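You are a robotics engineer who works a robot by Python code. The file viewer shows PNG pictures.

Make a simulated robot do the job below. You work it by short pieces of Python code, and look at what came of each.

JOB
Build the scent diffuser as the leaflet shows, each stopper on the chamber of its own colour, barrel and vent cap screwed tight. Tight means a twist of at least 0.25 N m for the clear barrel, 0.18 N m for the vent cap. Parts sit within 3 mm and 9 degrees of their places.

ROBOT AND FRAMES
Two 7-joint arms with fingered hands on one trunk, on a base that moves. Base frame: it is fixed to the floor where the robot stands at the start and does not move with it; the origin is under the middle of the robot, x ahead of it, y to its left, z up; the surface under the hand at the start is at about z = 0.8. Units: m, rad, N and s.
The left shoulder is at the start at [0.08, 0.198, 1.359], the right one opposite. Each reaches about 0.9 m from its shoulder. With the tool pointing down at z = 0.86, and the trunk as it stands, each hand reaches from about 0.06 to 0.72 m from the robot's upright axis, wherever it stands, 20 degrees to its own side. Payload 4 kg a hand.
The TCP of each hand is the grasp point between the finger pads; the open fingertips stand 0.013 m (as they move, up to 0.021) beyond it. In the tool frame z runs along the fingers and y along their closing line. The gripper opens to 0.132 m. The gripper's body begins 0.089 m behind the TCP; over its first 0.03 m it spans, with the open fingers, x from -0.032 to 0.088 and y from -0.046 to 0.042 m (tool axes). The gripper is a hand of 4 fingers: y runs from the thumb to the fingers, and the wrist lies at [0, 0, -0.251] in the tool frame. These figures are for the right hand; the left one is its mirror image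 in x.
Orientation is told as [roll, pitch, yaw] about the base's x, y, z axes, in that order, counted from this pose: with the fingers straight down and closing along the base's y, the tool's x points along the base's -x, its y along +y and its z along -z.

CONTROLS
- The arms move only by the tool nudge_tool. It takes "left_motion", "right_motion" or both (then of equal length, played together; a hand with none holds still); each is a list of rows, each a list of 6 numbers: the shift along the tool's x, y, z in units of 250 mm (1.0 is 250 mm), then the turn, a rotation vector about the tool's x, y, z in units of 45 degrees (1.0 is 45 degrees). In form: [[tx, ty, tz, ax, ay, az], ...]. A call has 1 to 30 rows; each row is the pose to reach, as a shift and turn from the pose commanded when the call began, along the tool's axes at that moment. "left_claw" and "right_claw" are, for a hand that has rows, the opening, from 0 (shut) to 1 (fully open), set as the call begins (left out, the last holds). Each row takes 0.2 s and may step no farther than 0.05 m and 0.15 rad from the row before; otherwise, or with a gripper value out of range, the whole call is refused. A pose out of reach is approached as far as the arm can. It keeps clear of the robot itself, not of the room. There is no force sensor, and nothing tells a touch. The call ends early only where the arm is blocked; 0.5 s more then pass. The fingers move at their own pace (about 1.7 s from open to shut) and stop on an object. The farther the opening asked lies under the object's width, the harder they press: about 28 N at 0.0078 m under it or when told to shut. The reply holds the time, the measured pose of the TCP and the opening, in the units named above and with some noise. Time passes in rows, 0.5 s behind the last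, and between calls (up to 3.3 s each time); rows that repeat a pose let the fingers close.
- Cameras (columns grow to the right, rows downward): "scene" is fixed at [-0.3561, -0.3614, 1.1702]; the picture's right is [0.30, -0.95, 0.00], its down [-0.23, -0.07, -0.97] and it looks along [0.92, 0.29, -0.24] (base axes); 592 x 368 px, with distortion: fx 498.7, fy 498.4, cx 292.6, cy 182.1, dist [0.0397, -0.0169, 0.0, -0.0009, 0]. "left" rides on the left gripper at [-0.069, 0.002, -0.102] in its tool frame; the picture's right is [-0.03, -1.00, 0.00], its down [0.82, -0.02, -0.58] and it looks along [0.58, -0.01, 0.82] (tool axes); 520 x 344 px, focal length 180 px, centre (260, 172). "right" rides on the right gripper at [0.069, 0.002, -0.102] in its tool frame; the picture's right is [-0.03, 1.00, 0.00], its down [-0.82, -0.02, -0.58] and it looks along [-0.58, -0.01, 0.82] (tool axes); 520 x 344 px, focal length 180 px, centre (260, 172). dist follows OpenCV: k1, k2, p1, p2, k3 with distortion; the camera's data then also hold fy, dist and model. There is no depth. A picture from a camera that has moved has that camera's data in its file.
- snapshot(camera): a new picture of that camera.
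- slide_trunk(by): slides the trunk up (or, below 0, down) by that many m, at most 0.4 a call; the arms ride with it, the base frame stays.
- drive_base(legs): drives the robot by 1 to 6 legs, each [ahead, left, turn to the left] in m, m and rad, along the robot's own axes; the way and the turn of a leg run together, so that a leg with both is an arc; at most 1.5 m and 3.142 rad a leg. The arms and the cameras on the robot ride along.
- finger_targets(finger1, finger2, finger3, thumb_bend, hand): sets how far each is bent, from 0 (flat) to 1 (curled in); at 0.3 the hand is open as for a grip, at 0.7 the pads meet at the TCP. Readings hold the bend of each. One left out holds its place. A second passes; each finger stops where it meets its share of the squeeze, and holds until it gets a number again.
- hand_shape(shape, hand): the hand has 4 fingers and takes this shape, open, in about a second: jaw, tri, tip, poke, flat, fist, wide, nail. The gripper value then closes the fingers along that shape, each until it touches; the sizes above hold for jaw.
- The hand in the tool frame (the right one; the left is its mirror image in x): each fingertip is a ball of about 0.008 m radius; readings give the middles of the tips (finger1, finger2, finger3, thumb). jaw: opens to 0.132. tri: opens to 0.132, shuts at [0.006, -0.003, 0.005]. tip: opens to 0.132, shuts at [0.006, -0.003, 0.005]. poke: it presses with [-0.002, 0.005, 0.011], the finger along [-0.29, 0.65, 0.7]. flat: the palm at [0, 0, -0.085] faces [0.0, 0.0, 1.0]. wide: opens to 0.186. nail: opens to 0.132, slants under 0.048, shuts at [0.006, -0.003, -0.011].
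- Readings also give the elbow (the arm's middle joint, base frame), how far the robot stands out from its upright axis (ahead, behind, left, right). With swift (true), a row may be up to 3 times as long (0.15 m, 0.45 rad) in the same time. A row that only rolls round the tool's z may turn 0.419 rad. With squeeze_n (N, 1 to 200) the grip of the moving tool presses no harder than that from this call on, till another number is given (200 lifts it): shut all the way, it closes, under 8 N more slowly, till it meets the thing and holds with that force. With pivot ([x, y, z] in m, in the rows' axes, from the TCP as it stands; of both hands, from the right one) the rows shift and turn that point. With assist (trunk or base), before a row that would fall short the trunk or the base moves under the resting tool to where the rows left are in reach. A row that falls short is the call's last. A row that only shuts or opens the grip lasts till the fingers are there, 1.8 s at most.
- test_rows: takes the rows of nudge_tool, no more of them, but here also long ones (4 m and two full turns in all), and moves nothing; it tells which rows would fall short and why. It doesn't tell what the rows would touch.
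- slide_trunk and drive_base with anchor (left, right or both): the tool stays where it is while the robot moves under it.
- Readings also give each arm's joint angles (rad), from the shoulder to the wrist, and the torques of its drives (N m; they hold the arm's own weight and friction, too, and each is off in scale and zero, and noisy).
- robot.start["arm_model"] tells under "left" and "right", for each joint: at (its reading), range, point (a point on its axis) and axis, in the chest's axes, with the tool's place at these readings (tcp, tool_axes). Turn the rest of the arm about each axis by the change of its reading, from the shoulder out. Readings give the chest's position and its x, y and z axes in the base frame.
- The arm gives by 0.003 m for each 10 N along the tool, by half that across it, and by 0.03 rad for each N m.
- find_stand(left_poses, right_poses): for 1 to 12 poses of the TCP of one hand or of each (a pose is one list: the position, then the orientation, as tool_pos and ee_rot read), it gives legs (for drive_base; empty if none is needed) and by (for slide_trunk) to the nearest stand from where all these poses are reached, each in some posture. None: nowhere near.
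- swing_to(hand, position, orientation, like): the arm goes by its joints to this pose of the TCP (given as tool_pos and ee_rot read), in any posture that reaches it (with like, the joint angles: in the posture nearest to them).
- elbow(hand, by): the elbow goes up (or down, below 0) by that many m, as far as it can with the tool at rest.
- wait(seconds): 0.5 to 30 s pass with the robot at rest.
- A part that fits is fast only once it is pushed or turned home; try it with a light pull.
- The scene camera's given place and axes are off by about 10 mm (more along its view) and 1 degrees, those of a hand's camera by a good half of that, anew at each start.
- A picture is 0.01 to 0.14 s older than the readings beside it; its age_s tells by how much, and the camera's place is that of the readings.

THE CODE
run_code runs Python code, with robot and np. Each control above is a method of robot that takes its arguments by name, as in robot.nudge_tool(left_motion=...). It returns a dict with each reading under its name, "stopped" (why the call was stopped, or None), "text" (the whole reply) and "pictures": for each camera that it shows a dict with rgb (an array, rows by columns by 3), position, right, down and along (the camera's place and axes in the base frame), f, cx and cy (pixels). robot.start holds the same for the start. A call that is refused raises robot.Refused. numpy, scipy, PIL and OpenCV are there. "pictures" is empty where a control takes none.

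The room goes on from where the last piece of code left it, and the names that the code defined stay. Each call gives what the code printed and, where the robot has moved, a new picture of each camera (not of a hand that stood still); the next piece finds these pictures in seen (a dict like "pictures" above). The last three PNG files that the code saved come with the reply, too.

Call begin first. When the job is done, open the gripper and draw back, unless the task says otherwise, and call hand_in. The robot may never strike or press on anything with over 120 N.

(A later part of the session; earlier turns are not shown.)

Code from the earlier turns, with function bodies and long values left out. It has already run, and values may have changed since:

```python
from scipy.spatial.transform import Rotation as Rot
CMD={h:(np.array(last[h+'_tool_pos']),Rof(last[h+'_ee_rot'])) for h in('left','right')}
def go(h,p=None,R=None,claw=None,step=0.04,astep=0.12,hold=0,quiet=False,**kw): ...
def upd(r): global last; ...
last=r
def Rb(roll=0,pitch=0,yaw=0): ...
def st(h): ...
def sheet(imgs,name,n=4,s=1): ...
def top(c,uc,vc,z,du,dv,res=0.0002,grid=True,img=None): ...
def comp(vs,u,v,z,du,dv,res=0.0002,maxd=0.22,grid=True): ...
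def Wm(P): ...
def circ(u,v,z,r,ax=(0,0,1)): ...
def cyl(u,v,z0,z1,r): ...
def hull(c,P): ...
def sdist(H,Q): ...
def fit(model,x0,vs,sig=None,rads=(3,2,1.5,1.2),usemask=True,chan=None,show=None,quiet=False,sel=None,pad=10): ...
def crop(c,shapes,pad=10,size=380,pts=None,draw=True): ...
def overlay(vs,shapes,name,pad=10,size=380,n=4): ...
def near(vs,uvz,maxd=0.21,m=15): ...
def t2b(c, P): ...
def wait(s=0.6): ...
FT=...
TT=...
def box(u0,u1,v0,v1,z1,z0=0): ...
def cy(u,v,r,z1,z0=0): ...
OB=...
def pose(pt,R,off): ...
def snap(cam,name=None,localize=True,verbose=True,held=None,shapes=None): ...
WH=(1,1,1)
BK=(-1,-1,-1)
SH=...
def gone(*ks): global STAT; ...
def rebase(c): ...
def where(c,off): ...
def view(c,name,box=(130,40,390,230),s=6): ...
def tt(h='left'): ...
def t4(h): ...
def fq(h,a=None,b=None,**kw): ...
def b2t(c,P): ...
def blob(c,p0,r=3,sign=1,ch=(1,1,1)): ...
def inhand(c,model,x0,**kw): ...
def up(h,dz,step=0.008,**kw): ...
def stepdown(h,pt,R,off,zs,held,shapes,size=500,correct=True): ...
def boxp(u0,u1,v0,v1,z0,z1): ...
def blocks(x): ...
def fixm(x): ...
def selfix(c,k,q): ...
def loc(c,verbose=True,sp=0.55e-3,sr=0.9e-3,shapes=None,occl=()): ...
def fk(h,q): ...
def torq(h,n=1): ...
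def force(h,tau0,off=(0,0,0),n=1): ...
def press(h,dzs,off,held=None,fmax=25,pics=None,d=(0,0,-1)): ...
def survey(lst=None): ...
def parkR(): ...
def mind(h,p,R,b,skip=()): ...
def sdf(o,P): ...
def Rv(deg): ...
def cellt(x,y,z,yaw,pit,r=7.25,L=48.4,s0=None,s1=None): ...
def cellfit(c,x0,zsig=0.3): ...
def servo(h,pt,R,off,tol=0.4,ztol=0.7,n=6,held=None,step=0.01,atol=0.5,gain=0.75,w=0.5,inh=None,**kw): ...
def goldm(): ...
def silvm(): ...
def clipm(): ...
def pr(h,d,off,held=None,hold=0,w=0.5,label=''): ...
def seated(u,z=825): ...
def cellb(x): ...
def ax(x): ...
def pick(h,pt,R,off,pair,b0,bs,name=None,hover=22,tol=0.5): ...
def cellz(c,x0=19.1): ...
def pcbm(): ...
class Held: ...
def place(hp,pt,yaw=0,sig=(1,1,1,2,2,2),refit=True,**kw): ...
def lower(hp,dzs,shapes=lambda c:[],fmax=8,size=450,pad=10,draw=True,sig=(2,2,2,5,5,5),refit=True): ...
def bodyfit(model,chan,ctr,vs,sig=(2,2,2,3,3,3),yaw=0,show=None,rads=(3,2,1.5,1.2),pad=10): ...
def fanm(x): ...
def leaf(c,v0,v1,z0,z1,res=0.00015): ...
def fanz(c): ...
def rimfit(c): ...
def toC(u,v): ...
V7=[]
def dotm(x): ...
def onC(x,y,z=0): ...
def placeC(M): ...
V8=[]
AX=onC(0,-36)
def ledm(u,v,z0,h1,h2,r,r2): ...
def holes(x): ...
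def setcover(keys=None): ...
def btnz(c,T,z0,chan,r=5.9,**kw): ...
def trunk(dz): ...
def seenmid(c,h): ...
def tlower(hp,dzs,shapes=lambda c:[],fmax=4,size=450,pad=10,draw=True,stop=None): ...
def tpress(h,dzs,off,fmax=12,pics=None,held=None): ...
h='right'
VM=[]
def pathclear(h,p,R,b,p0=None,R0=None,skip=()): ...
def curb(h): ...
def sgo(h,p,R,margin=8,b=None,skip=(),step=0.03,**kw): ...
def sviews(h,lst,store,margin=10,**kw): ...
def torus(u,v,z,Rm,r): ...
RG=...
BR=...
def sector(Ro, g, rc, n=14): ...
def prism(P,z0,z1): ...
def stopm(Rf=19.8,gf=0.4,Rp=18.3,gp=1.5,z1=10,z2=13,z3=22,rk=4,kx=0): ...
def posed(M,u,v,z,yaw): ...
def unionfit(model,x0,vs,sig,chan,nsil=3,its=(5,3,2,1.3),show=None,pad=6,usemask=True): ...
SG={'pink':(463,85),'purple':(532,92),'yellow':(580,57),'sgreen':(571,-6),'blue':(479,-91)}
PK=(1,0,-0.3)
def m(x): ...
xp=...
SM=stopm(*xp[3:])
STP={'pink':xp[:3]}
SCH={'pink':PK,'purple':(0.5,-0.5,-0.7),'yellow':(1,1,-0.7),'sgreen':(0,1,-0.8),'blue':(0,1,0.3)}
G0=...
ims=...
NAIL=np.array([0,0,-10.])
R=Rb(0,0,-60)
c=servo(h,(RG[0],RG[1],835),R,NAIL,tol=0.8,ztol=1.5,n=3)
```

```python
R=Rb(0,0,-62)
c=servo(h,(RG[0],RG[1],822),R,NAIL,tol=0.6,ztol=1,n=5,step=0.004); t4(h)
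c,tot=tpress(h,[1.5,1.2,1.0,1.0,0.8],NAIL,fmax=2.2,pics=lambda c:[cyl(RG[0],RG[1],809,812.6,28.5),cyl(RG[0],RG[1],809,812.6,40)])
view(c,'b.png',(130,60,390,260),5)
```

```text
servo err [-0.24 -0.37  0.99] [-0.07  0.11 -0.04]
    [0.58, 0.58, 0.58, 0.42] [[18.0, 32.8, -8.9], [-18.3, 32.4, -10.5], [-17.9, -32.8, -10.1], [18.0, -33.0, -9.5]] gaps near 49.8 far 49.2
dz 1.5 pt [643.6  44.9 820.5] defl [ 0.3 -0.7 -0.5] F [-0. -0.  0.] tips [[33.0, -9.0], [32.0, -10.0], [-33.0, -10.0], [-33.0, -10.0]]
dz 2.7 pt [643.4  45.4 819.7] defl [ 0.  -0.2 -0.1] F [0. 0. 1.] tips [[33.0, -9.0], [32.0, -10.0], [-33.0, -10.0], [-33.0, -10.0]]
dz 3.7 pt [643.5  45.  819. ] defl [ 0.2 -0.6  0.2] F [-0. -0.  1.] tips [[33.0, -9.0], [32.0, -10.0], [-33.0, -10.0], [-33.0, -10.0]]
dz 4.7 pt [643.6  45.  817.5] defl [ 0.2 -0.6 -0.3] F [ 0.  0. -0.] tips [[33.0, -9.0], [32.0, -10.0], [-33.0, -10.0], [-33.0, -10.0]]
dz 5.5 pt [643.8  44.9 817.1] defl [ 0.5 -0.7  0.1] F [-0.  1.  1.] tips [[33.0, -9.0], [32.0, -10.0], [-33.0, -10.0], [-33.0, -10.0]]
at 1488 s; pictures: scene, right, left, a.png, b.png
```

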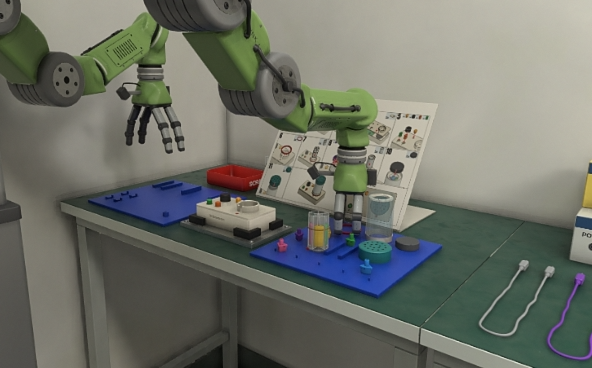

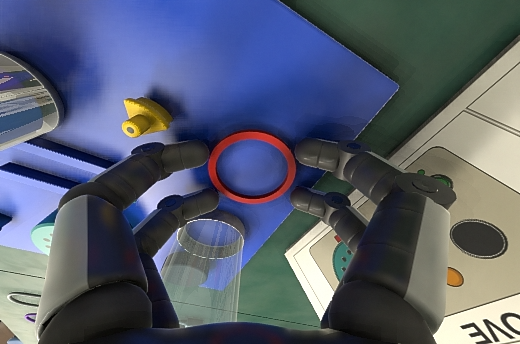

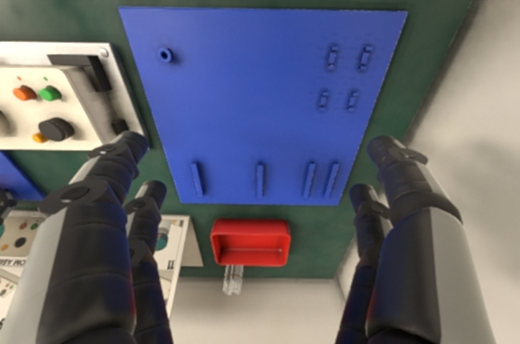

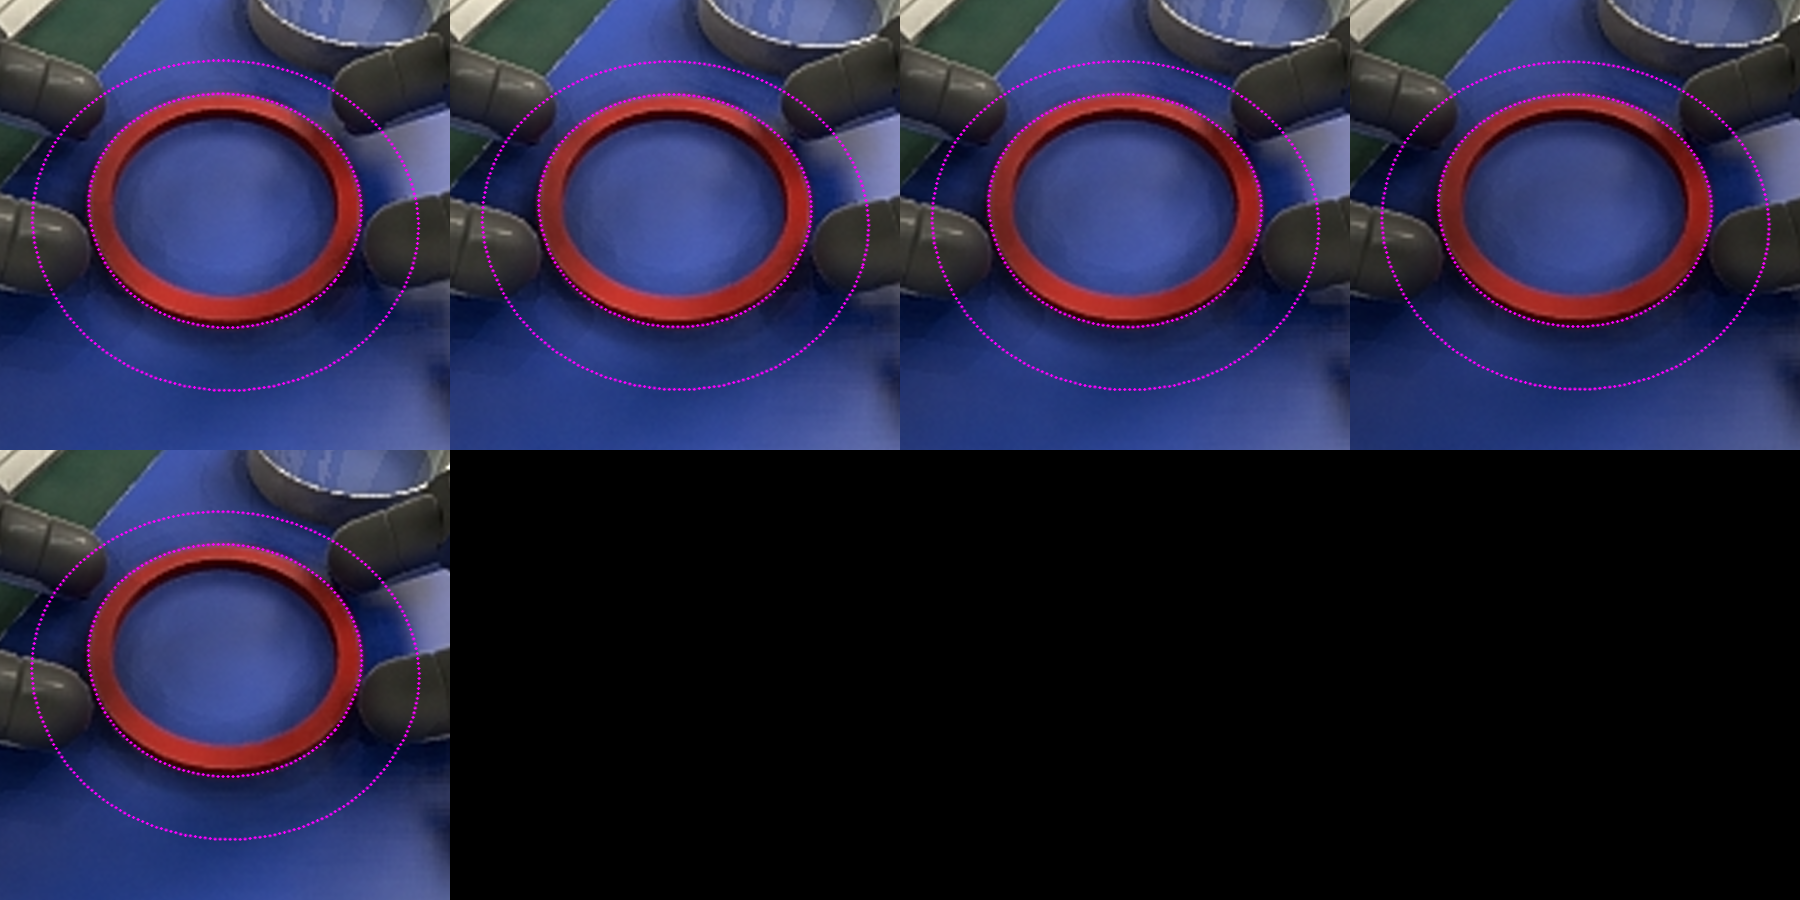

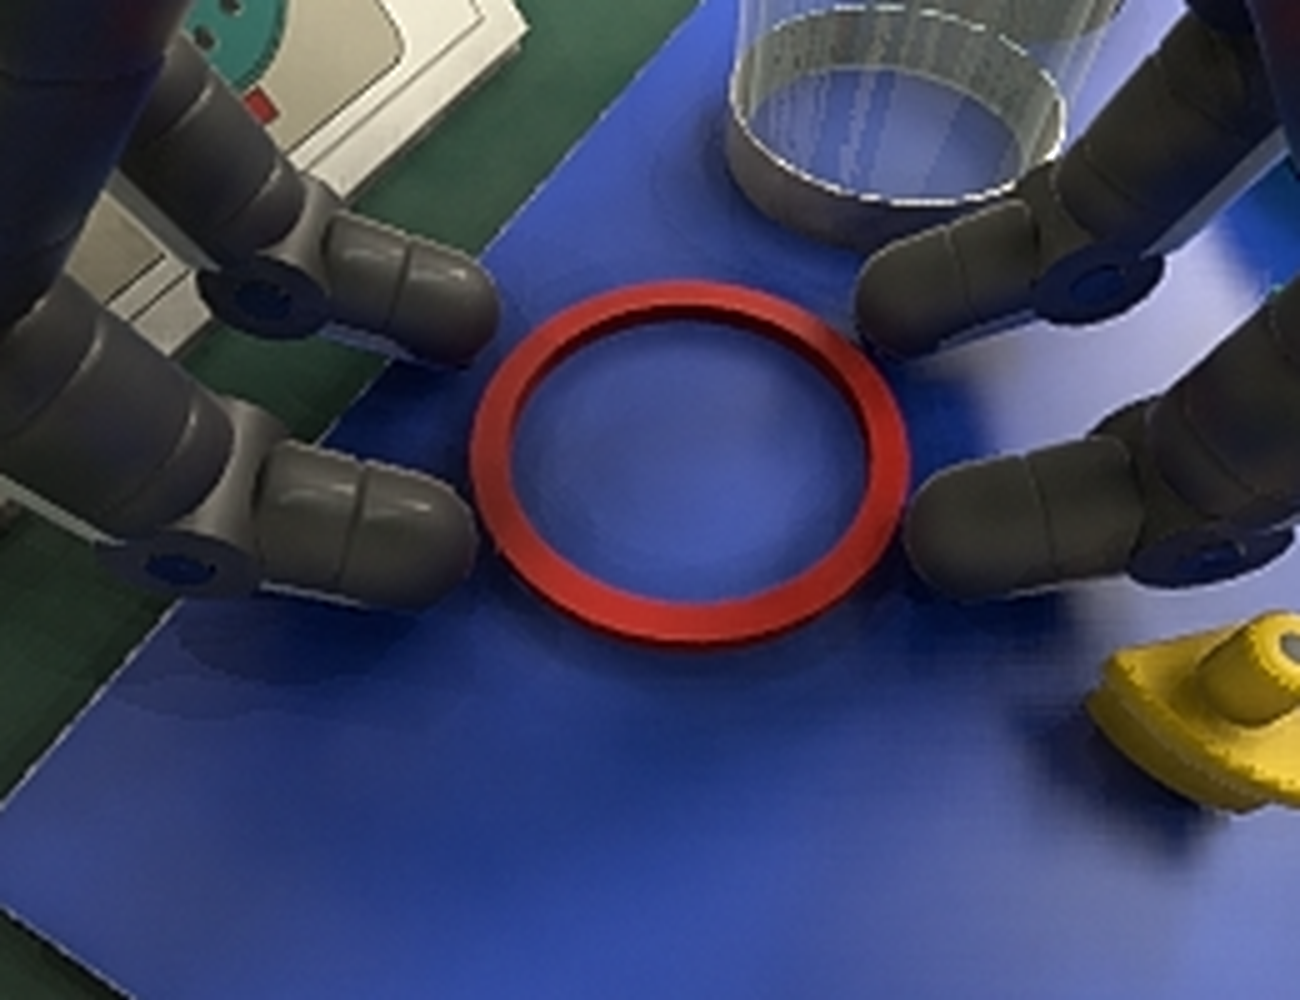

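```python
tau0=torq(h,2); trunk(-1.6); wait(0.5); print(np.round(force(h,tau0,NAIL),1))
r=go(h,claw=0.0,hold=1,quiet=True,squeeze_n=5); wait(1.0); t4(h); print(last[h+'_grip_width'],np.round(force(h,tau0,NAIL),1))
gone('ring','ringi')
c0=snap(h,verbose=False); view(c0,'a.png',(160,90,360,230),6)
RM=[cyl(0,0,0.3,3.6,28.5),circ(0,0,3.4,23.63)]; RCH=[(1,0,0),(-1,0,0)]
xb=bodyfit(RM,RCH,(RG[0],RG[1],809),[{**c0,'fm':0*c0['fm']}])
```

```text
[-0.1 -1.1  3.3]
    [0.61, 0.61, 0.62, 0.47] [[17.9, 29.5, -9.3], [-17.8, 28.8, -10.3], [-18.5, -28.4, -9.7], [17.4, -29.0, -9.8]] gaps near 42.5 far 41.2
0.0412 [-0.5 -0.5  1.1]
fit [644.61  46.59 808.93   0.08   0.18  -0.74] n 235 med 0.15
at 1492 s; pictures: scene, right, a.png
```

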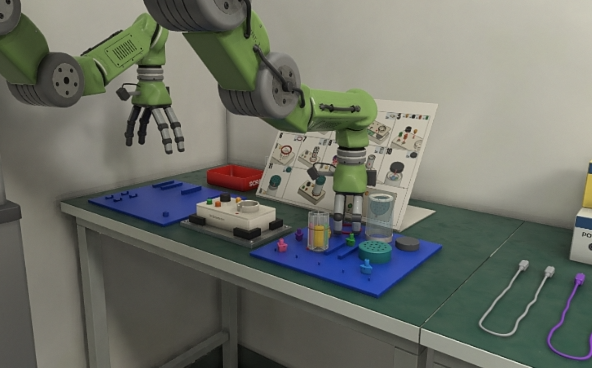

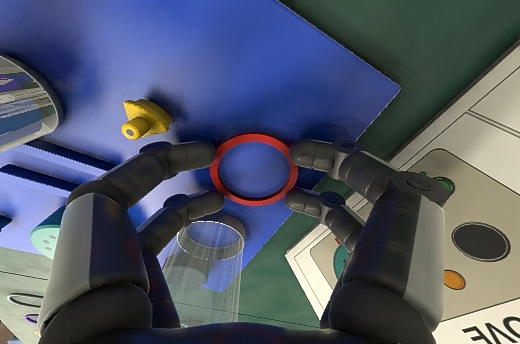

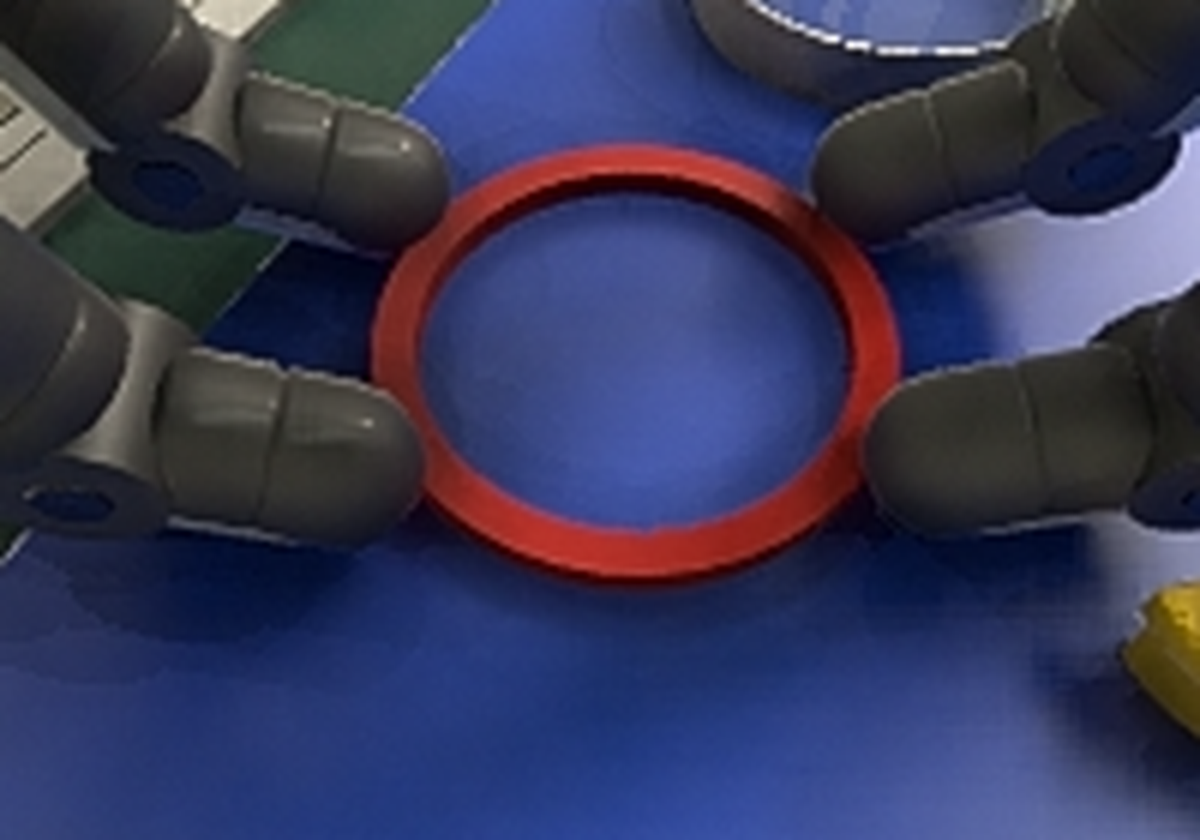

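```python
hr=Held(h,RM,RCH,c0,xb[:3]); print(hr.o); cs=[]
for dz in (3,4):
    trunk(dz); wait(0.5); c=snap(h,verbose=False,held=hr.mask()); cs.append(c); t4(h)
    hr.update(c,usemask=False,sig=(2,2,4,4,4,1),rads=(4,3,2,1.2)); hr.state(c)
sheet([crop(cc,[t2b(cc,P) for P in hr.pts()],size=800,pad=20) for cc in cs],'a.png',2)
```

```text
[ 0.2116  1.4548 -3.2714]
    [0.61, 0.61, 0.62, 0.47] [[17.9, 29.5, -9.3], [-17.8, 28.8, -10.3], [-18.5, -28.4, -9.7], [17.4, -29.0, -9.8]] gaps near 42.5 far 41.2
fit [-0.01 -0.02 -0.09  0.03  0.   -0.05] n 235 med 0.16
part at [644.76  46.37 811.08] rot [-0.04  0.07 -0.02]
    [0.61, 0.61, 0.62, 0.47] [[17.9, 29.5, -9.3], [-17.8, 28.8, -10.3], [-18.5, -28.4, -9.7], [17.4, -29.0, -9.8]] gaps near 42.5 far 41.2
fit [-0.05  0.06  0.05 -0.01 -0.04 -0.09] n 243 med 0.18
part at [645.26  46.55 815.99] rot [-0.04 -0.   -0.11]
at 1494 s; pictures: scene, right, left, a.png
```

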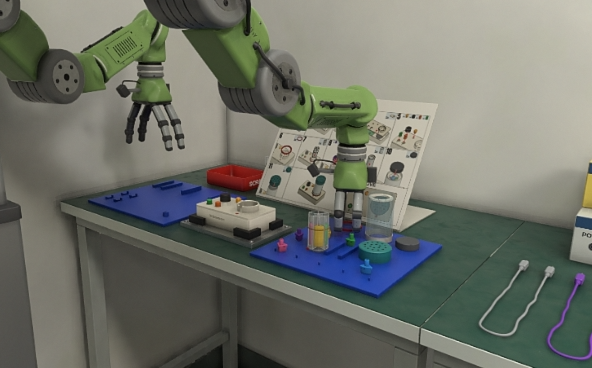

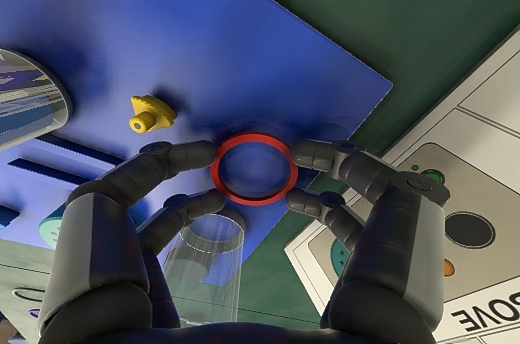

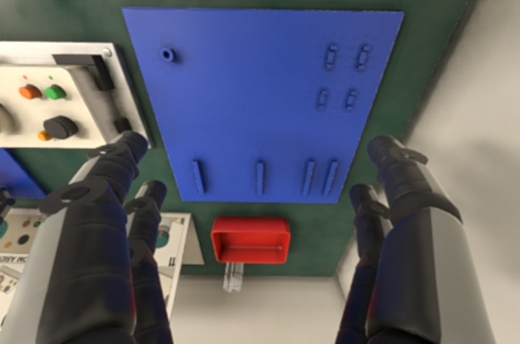

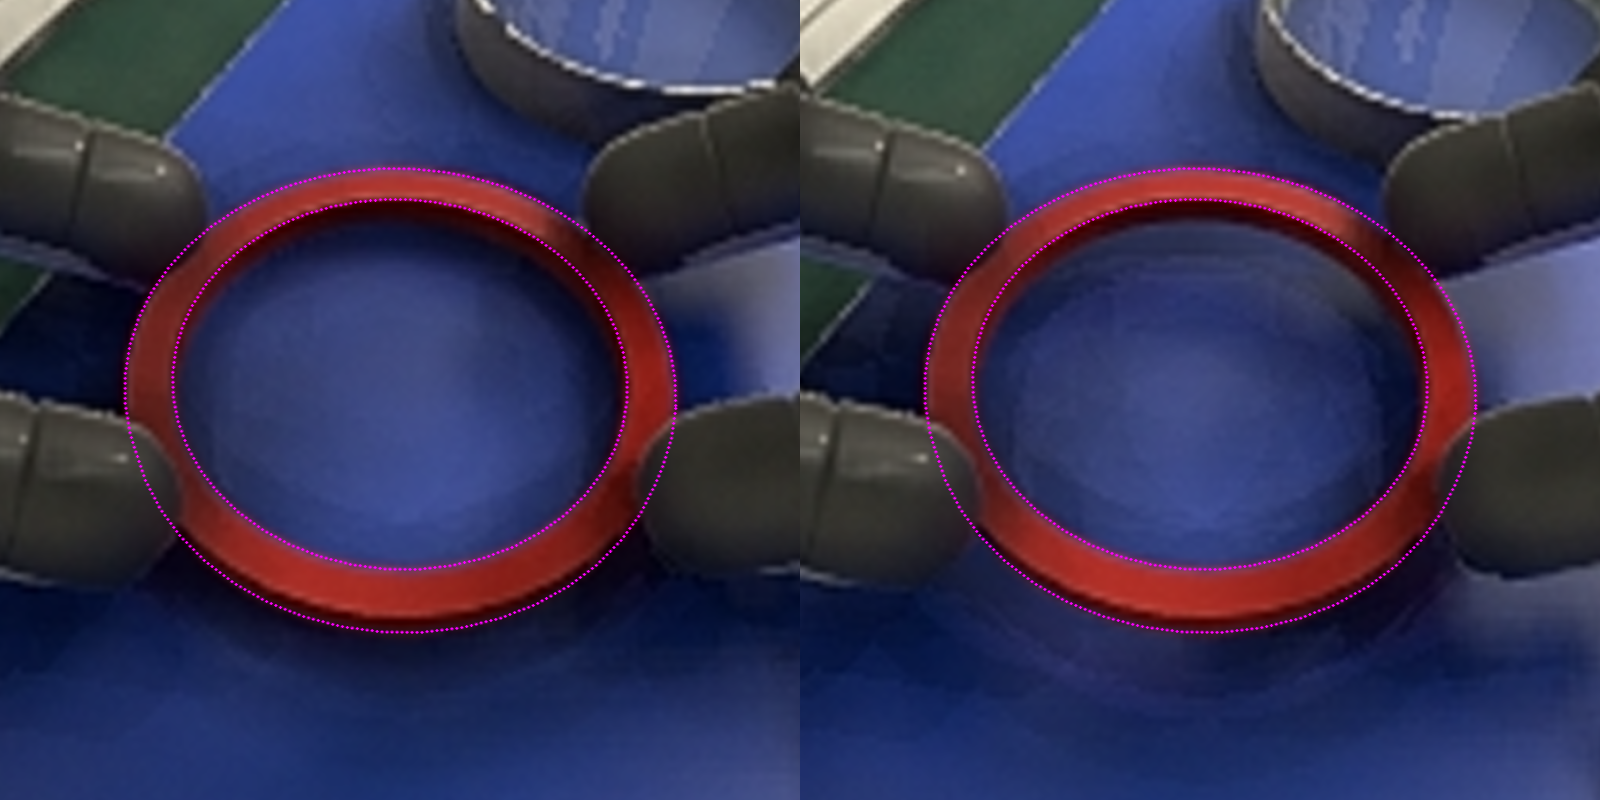

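```python
go(h,CMD[h][0]+Wm((0,4,10)),step=0.004,quiet=True); go(h,CMD[h][0]+Wm((0,10,30)),step=0.008,quiet=True); up(h,50,0.012)
Rr_=hr.toolR(-26)
r=sgo(h,*pose((AX[0],AX[1],895),Rr_,hr.o),b=[21]*4,step=0.015); st(h)
c1=servo(h,(AX[0],AX[1],875),Rr_,hr.o,tol=0.8,ztol=1.5,n=3,held=hr.mask(),step=0.008)
hr.chan=[(0,-1,0),(0,1,0)]
hr.update(c1,usemask=False,sig=(1,1,1,2,2,1),apply=False)
overlay([c1],[t2b(c1,P) for P in hr.pts()]+[circ(AX[0],AX[1],863.3,20.3),circ(AX[0],AX[1],863.3,23)]+[SH[k][0] for k in SH if k[:2] in('cg','cr')],'a.png',pad=10)
xc=fit(lambda x:[circ(x[0],x[1],x[2],x[3])],[AX[0],AX[1],863.3,20.3],V8,sig=[1,1,2,1],chan=BK)
xc=fit(lambda x:[cyl(x[0],x[1],850,x[2],x[3])],[AX[0],AX[1],863.3,23],V7[1:],sig=[0.1,1,2,1],chan=None,show='b.png')
```

```text
right uvz [0.5144 0.215  0.891 ] rpy [ -0.1  -0.1 -88.1] w 0.0408 err mm [ 0.8  0.5 -0.8] deg [-0.1  0.  -0.2] q [-0.5   0.01  0.43  1.41  2.28  2.33  2.73]
  servo err [-0.3   0.38 -0.84] [-0.09 -0.02 -0.19]
fit [ 0.44 -0.32 -1.31 -0.23  1.01  0.22] n 201 med 0.22
fit [514.94 214.91 863.46  20.37] n 274 med 0.17
fit [515.08 214.81 863.52  22.72] n 61 med 0.22
at 1503 s; pictures: scene, right, a.png, b.png
```

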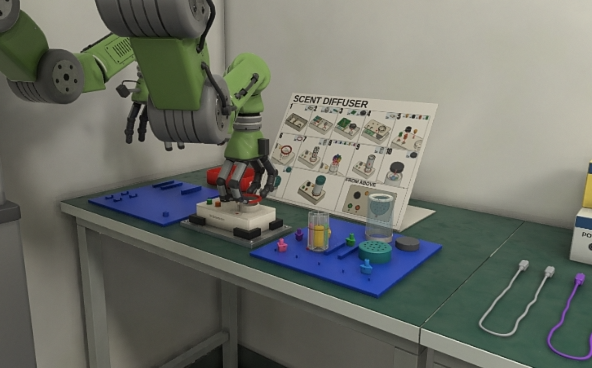

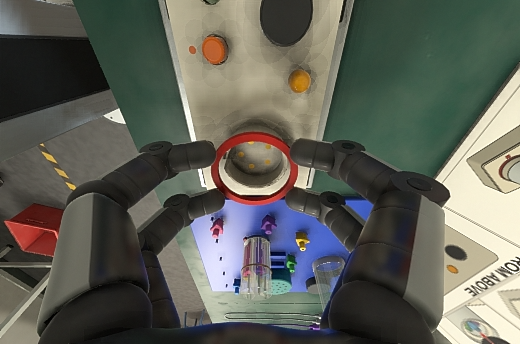

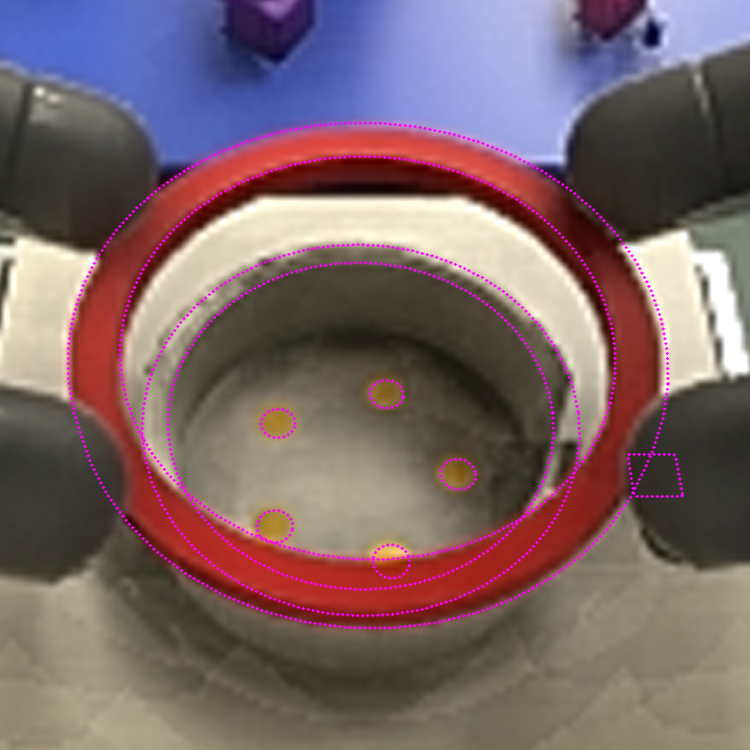

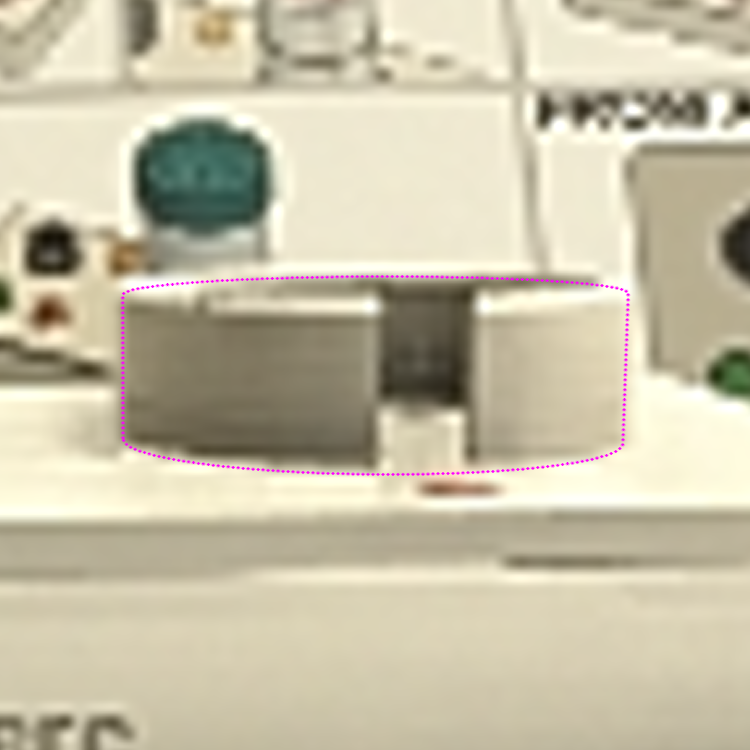

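```python
hr.chan=RCH
c=servo(h,(AX[0],AX[1],865.2),Rr_,hr.o,tol=0.35,ztol=0.8,n=9,held=hr.mask(),gain=0.55); print(c['good'])
c=tlower(hr,[1.5,1.5,1.5,2,2,2,2,1.5],shapes=lambda c:[circ(AX[0],AX[1],863.4,22.8)],fmax=2.5,stop=lambda c:np.abs(where(c,hr.o)-AX)[:2].max()>1.2)
```

```text
servo err [ 0.71  0.08 -1.93] [-0.26 -0.03 -0.18]
  servo err [-0.74  0.55  0.74] [-0.14  0.05 -0.21]
  servo err [-0.22 -0.03  0.22] [-0.13  0.01 -0.18]
True
dz 1.5 defl [0.1 0.1 0.4] F [-0.3 -0.3 -0.1] part at [515.08 214.9  864.2 ] rot [ -0.12  -0.05 -26.19]
dz 1.5 defl [0.2 0.2 0.2] F [-0.2 -0.1 -0.2] part at [515.2  215.   862.46] rot [ -0.05  -0.05 -26.19]
dz 1.5 defl [ 0.3  0.3 -0. ] F [-0.3 -0.1  0.1] part at [515.25 215.12 860.77] rot [ -0.09  -0.09 -26.16]
dz 2 defl [-0.1 -0.3  0.4] F [ 0.6  0.9 -0.8] part at [514.9  214.53 859.2 ] rot [ -0.14  -0.04 -26.2 ]
dz 2 defl [ 0.1 -0.2  0.2] F [-0.4  0.  -0.6] part at [515.05 214.61 857.04] rot [ -0.17  -0.02 -26.19]
dz 2 defl [ 0.6 -0.6 -0.4] F [-0.1  0.1 -0.8] part at [515.52 214.25 854.41] rot [ -0.13  -0.12 -26.16]
dz 2 defl [ 0.6 -0.   0. ] F [ 0.1  0.4 -0.2] part at [515.53 214.79 852.83] rot [ -0.14  -0.04 -26.2 ]
dz 1.5 defl [ 0.6 -0.1  0.3] F [ 0.1  0.7 -0.4] part at [515.59 214.74 851.59] rot [ -0.18  -0.03 -26.2 ]
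at 1516 s; pictures: scene, right, left, a.png
```

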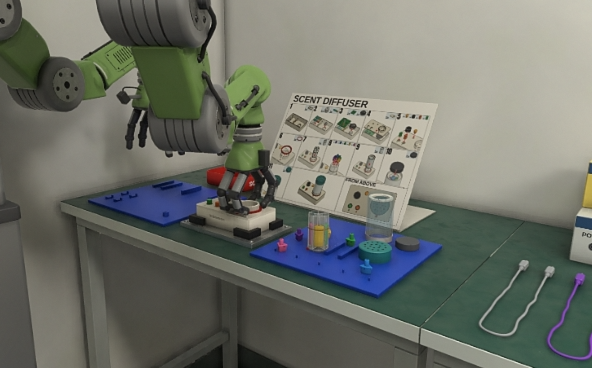

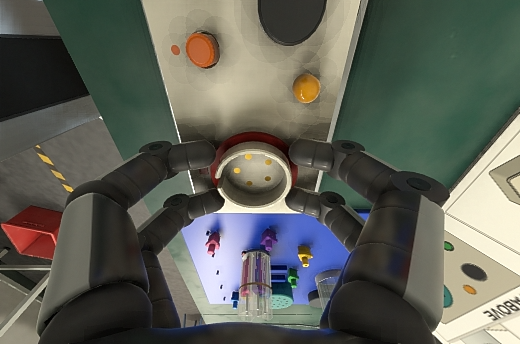

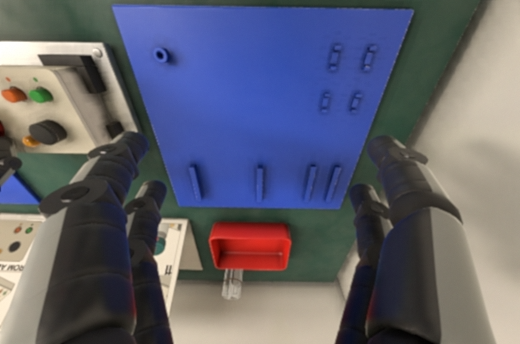

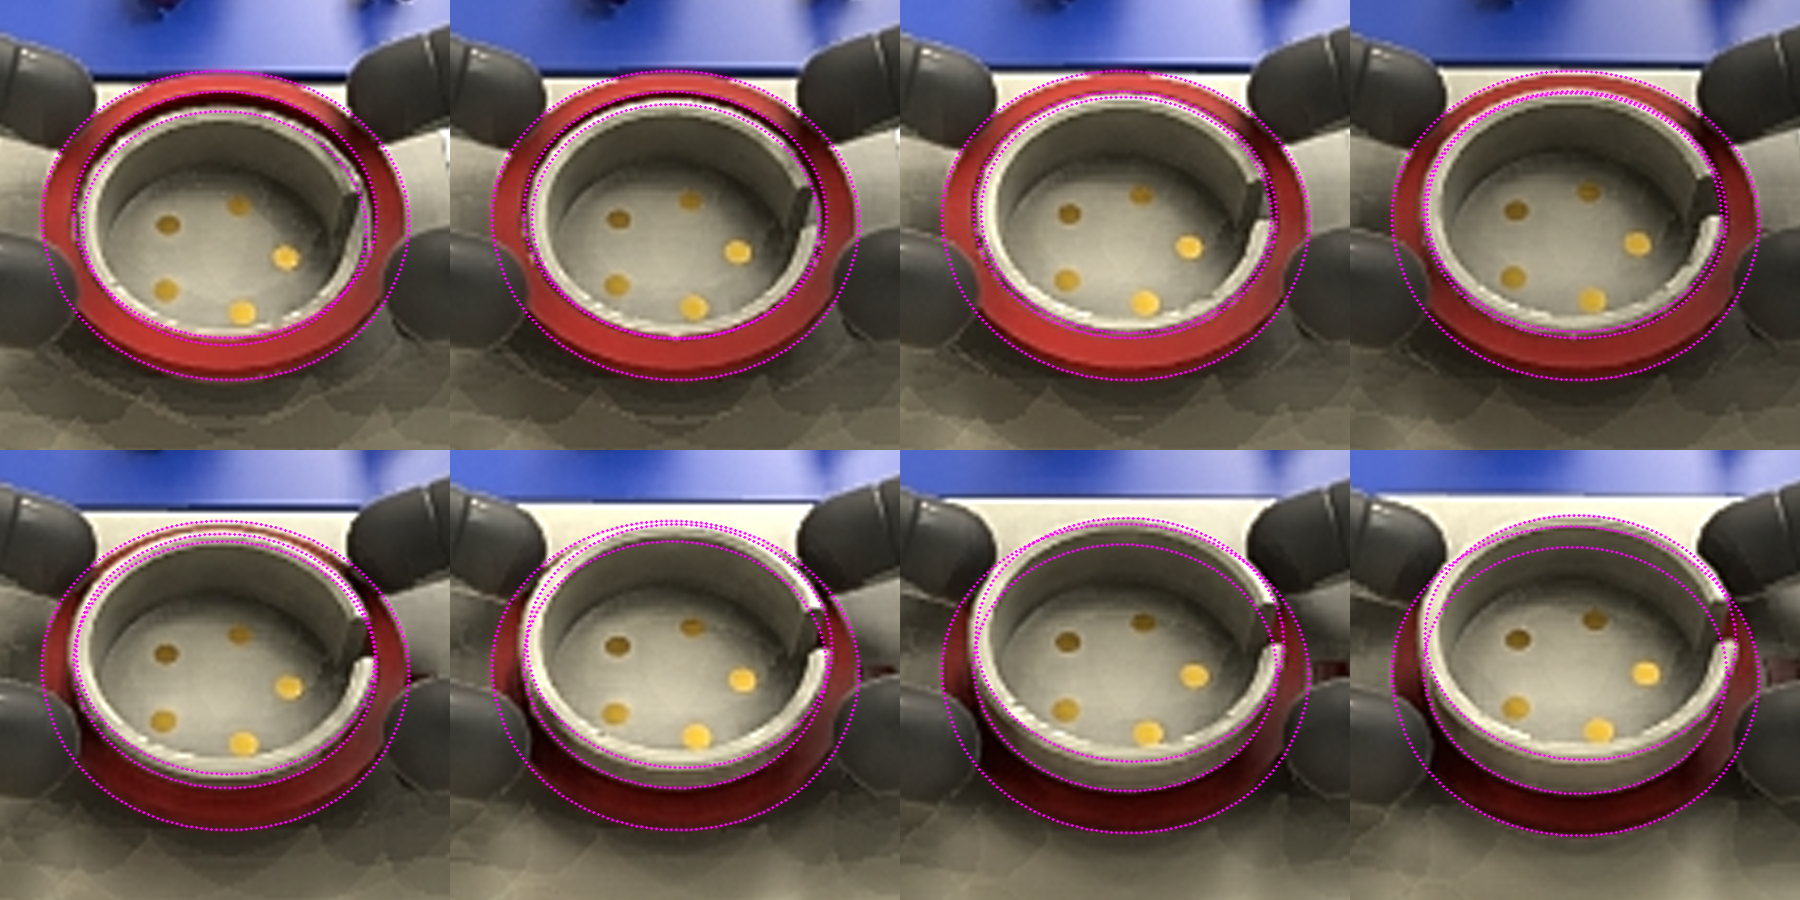

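```python
c=tlower(hr,[1.2,1.0],fmax=2.0)
go(h,claw=48/132,hold=1,quiet=True); wait(0.8); t4(h)
trunk(8); 
go(h,claw=38.5/132,hold=1,quiet=True); wait(0.8); t4(h)
c,tot=tpress(h,[2,2,1.5,1.5,1.5,1.5],NAIL,fmax=7,pics=lambda c:[cyl(AX[0],AX[1],850,853.6,28.5)])
trunk(tot+10); up(h,40,0.01); go(h,claw=1.0,hold=1,quiet=True)
r=upd(robot.hand_shape(shape='jaw',hand=h)); wait(0.5); c=snap(h); view(c,'b.png',(160,40,360,200),6)
```

```text
dz 1.2 defl [1.  0.  1.2] F [-0.5 -0.3  3.1] part at [515.92 214.88 851.34] rot [ -0.06  -0.1  -26.17]
    [0.58, 0.58, 0.59, 0.4] [[17.5, 33.4, -9.6], [-17.6, 32.9, -10.4], [-18.0, -32.5, -10.4], [19.1, -32.0, -10.0]] gaps near 49.4 far 49.4
    [0.63, 0.62, 0.63, 0.48] [[17.9, 26.5, -9.7], [-17.8, 26.9, -10.1], [-17.8, -27.1, -11.1], [18.5, -26.8, -11.3]] gaps near 37.3 far 38.0
dz 2 pt [514.4 214.  862.1] defl [ 0.9 -0.5 -0.8] F [ 0. -0. -1.] tips [[26.0, -10.0], [27.0, -10.0], [-27.0, -11.0], [-27.0, -11.0]]
dz 4 pt [514.4 214.5 861.5] defl [ 0.9 -0.1  0.7] F [0. 0. 1.] tips [[27.0, -12.0], [27.0, -11.0], [-27.0, -11.0], [-26.0, -10.0]]
dz 5.5 pt [514.3 214.5 861.2] defl [ 0.8 -0.1  1.8] F [-0. -1.  5.] tips [[27.0, -12.0], [27.0, -11.0], [-27.0, -11.0], [-27.0, -11.0]]
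dz 7.0 pt [514.6 214.5 860.8] defl [ 1.1 -0.   2.9] F [1. 1. 5.] tips [[27.0, -12.0], [28.0, -11.0], [-26.0, -11.0], [-26.0, -11.0]]
dz 8.5 pt [514.5 214.5 860.9] defl [1.  0.  4.5] F [ 0. -2. 11.] tips [[27.0, -12.0], [28.0, -11.0], [-26.0, -11.0], [-28.0, -11.0]]
loc right pts 40 / 52 edges 490 / 688 shift [-0.3 -0.1 -0.2] [0.5 0.5 0.6]
at 1535 s; pictures: scene, right, left, a.png, b.png
```

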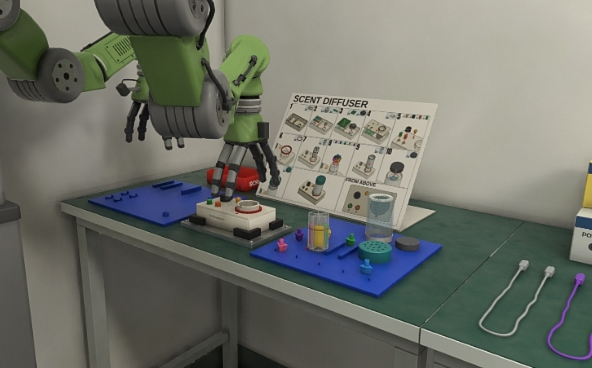

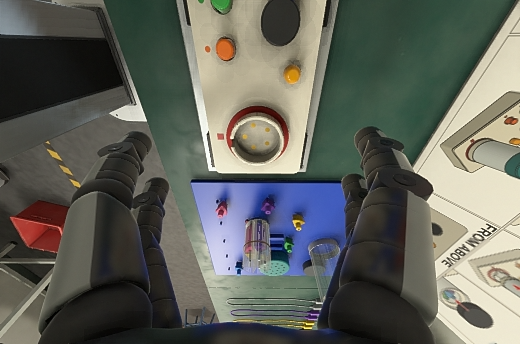

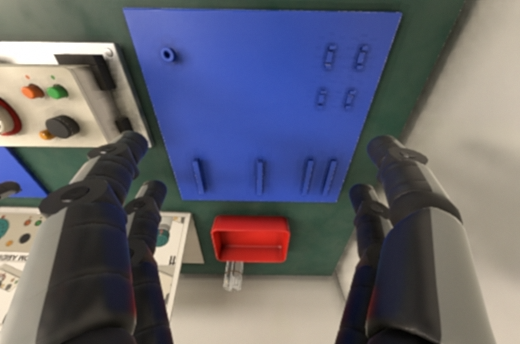

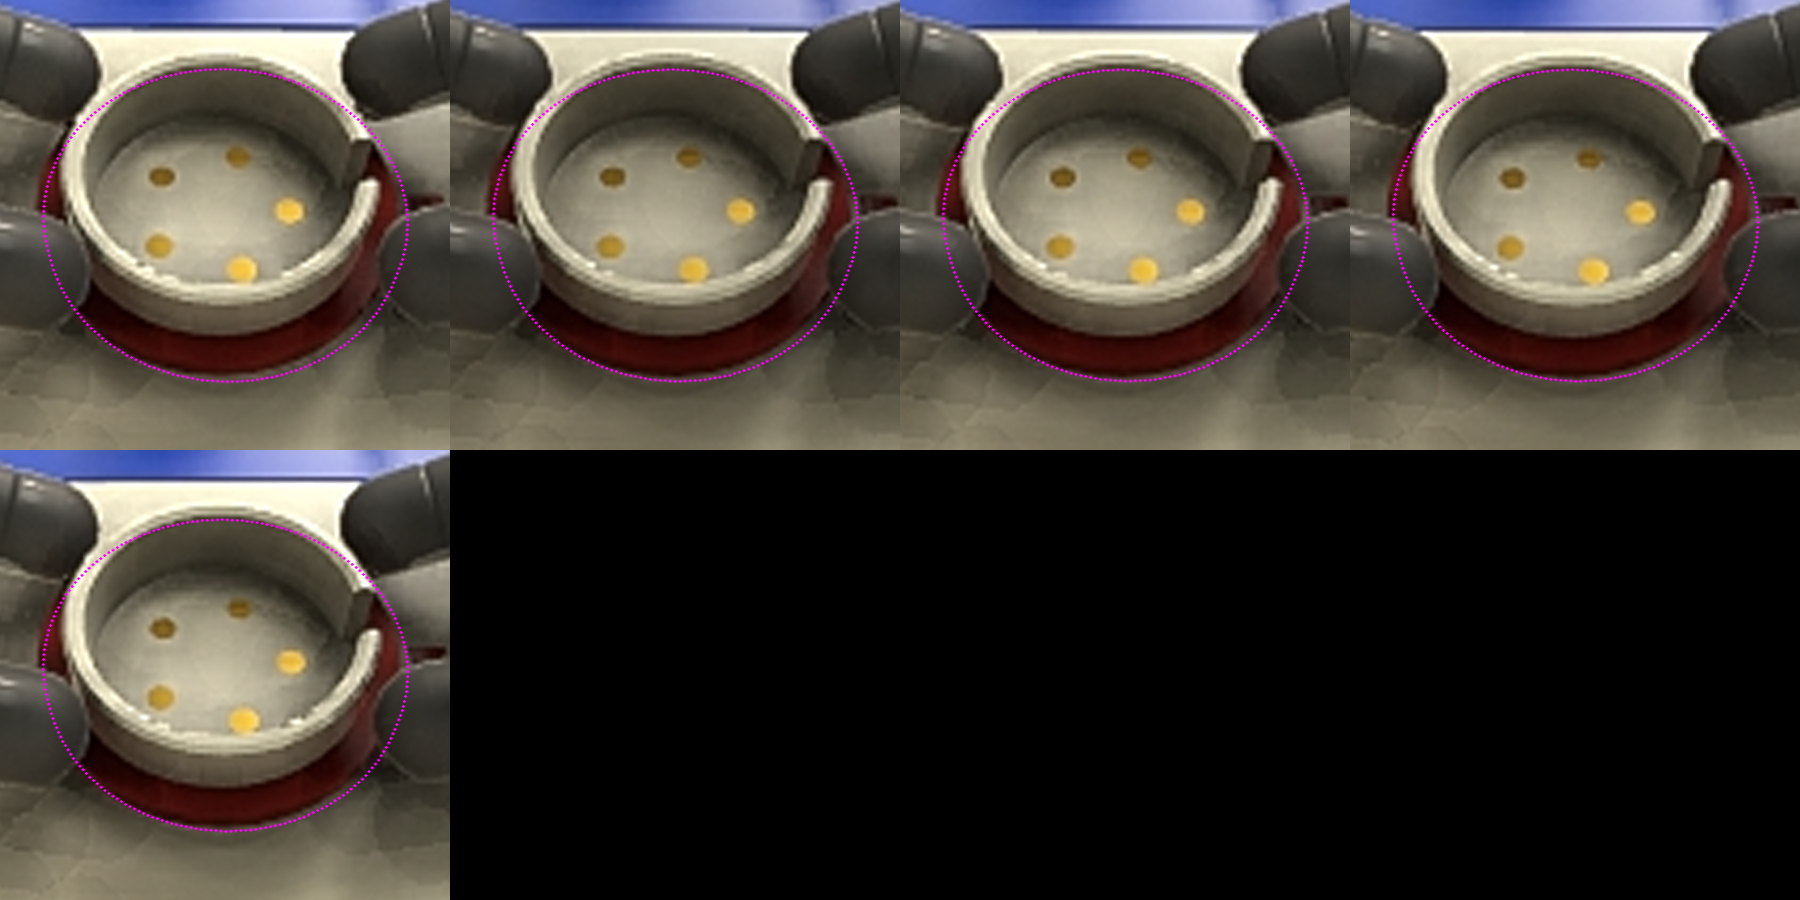

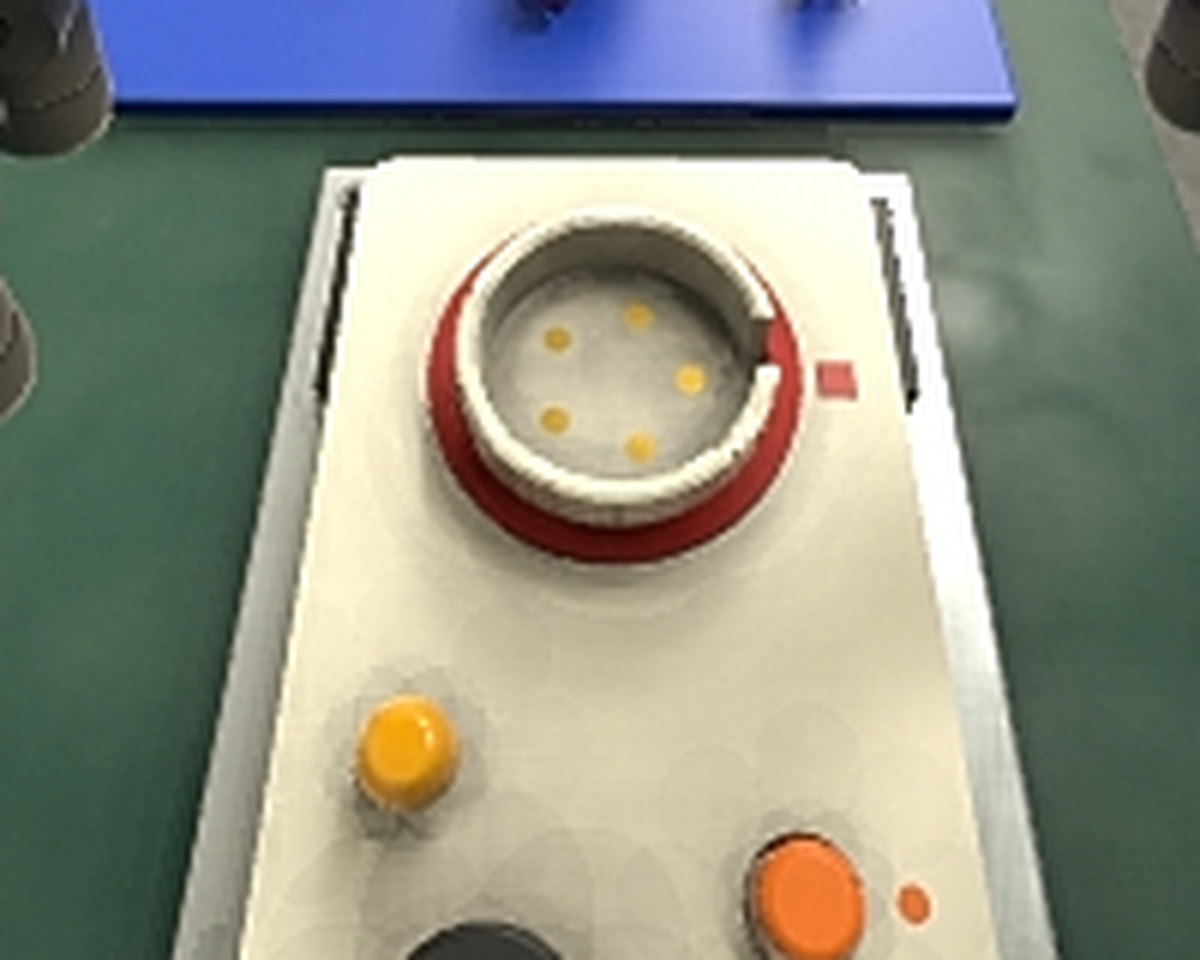

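```python
OB['ringc']=cy(AX[0],AX[1],28.6,853.6)
def cartm(u,v,yaw,rb=19.7,rt=19.2,zt=70,zb=45,rg=19.8,kr=22.6,kw=6,kz=5,zw=67):
    # yaw: direction of the key
    M=[circ(0,0,zt,rt),cyl(0,0,0.3,3.5,rb),boxp(rb-0.3,kr,-kw/2,kw/2,0.3,kz),cyl(0,0,zb-1,zb+1,rg)]+[circ(11.5*np.cos(a),11.5*np.sin(a),zw,1.5) for a in np.radians(72*np.arange(5))]
    return posed(M,u,v,809,yaw)
vs=VM[0:6]
overlay(vs,cartm(515.5,36,147),'a.png',pad=5)
```

```text
at 1535 s; pictures: a.png
```

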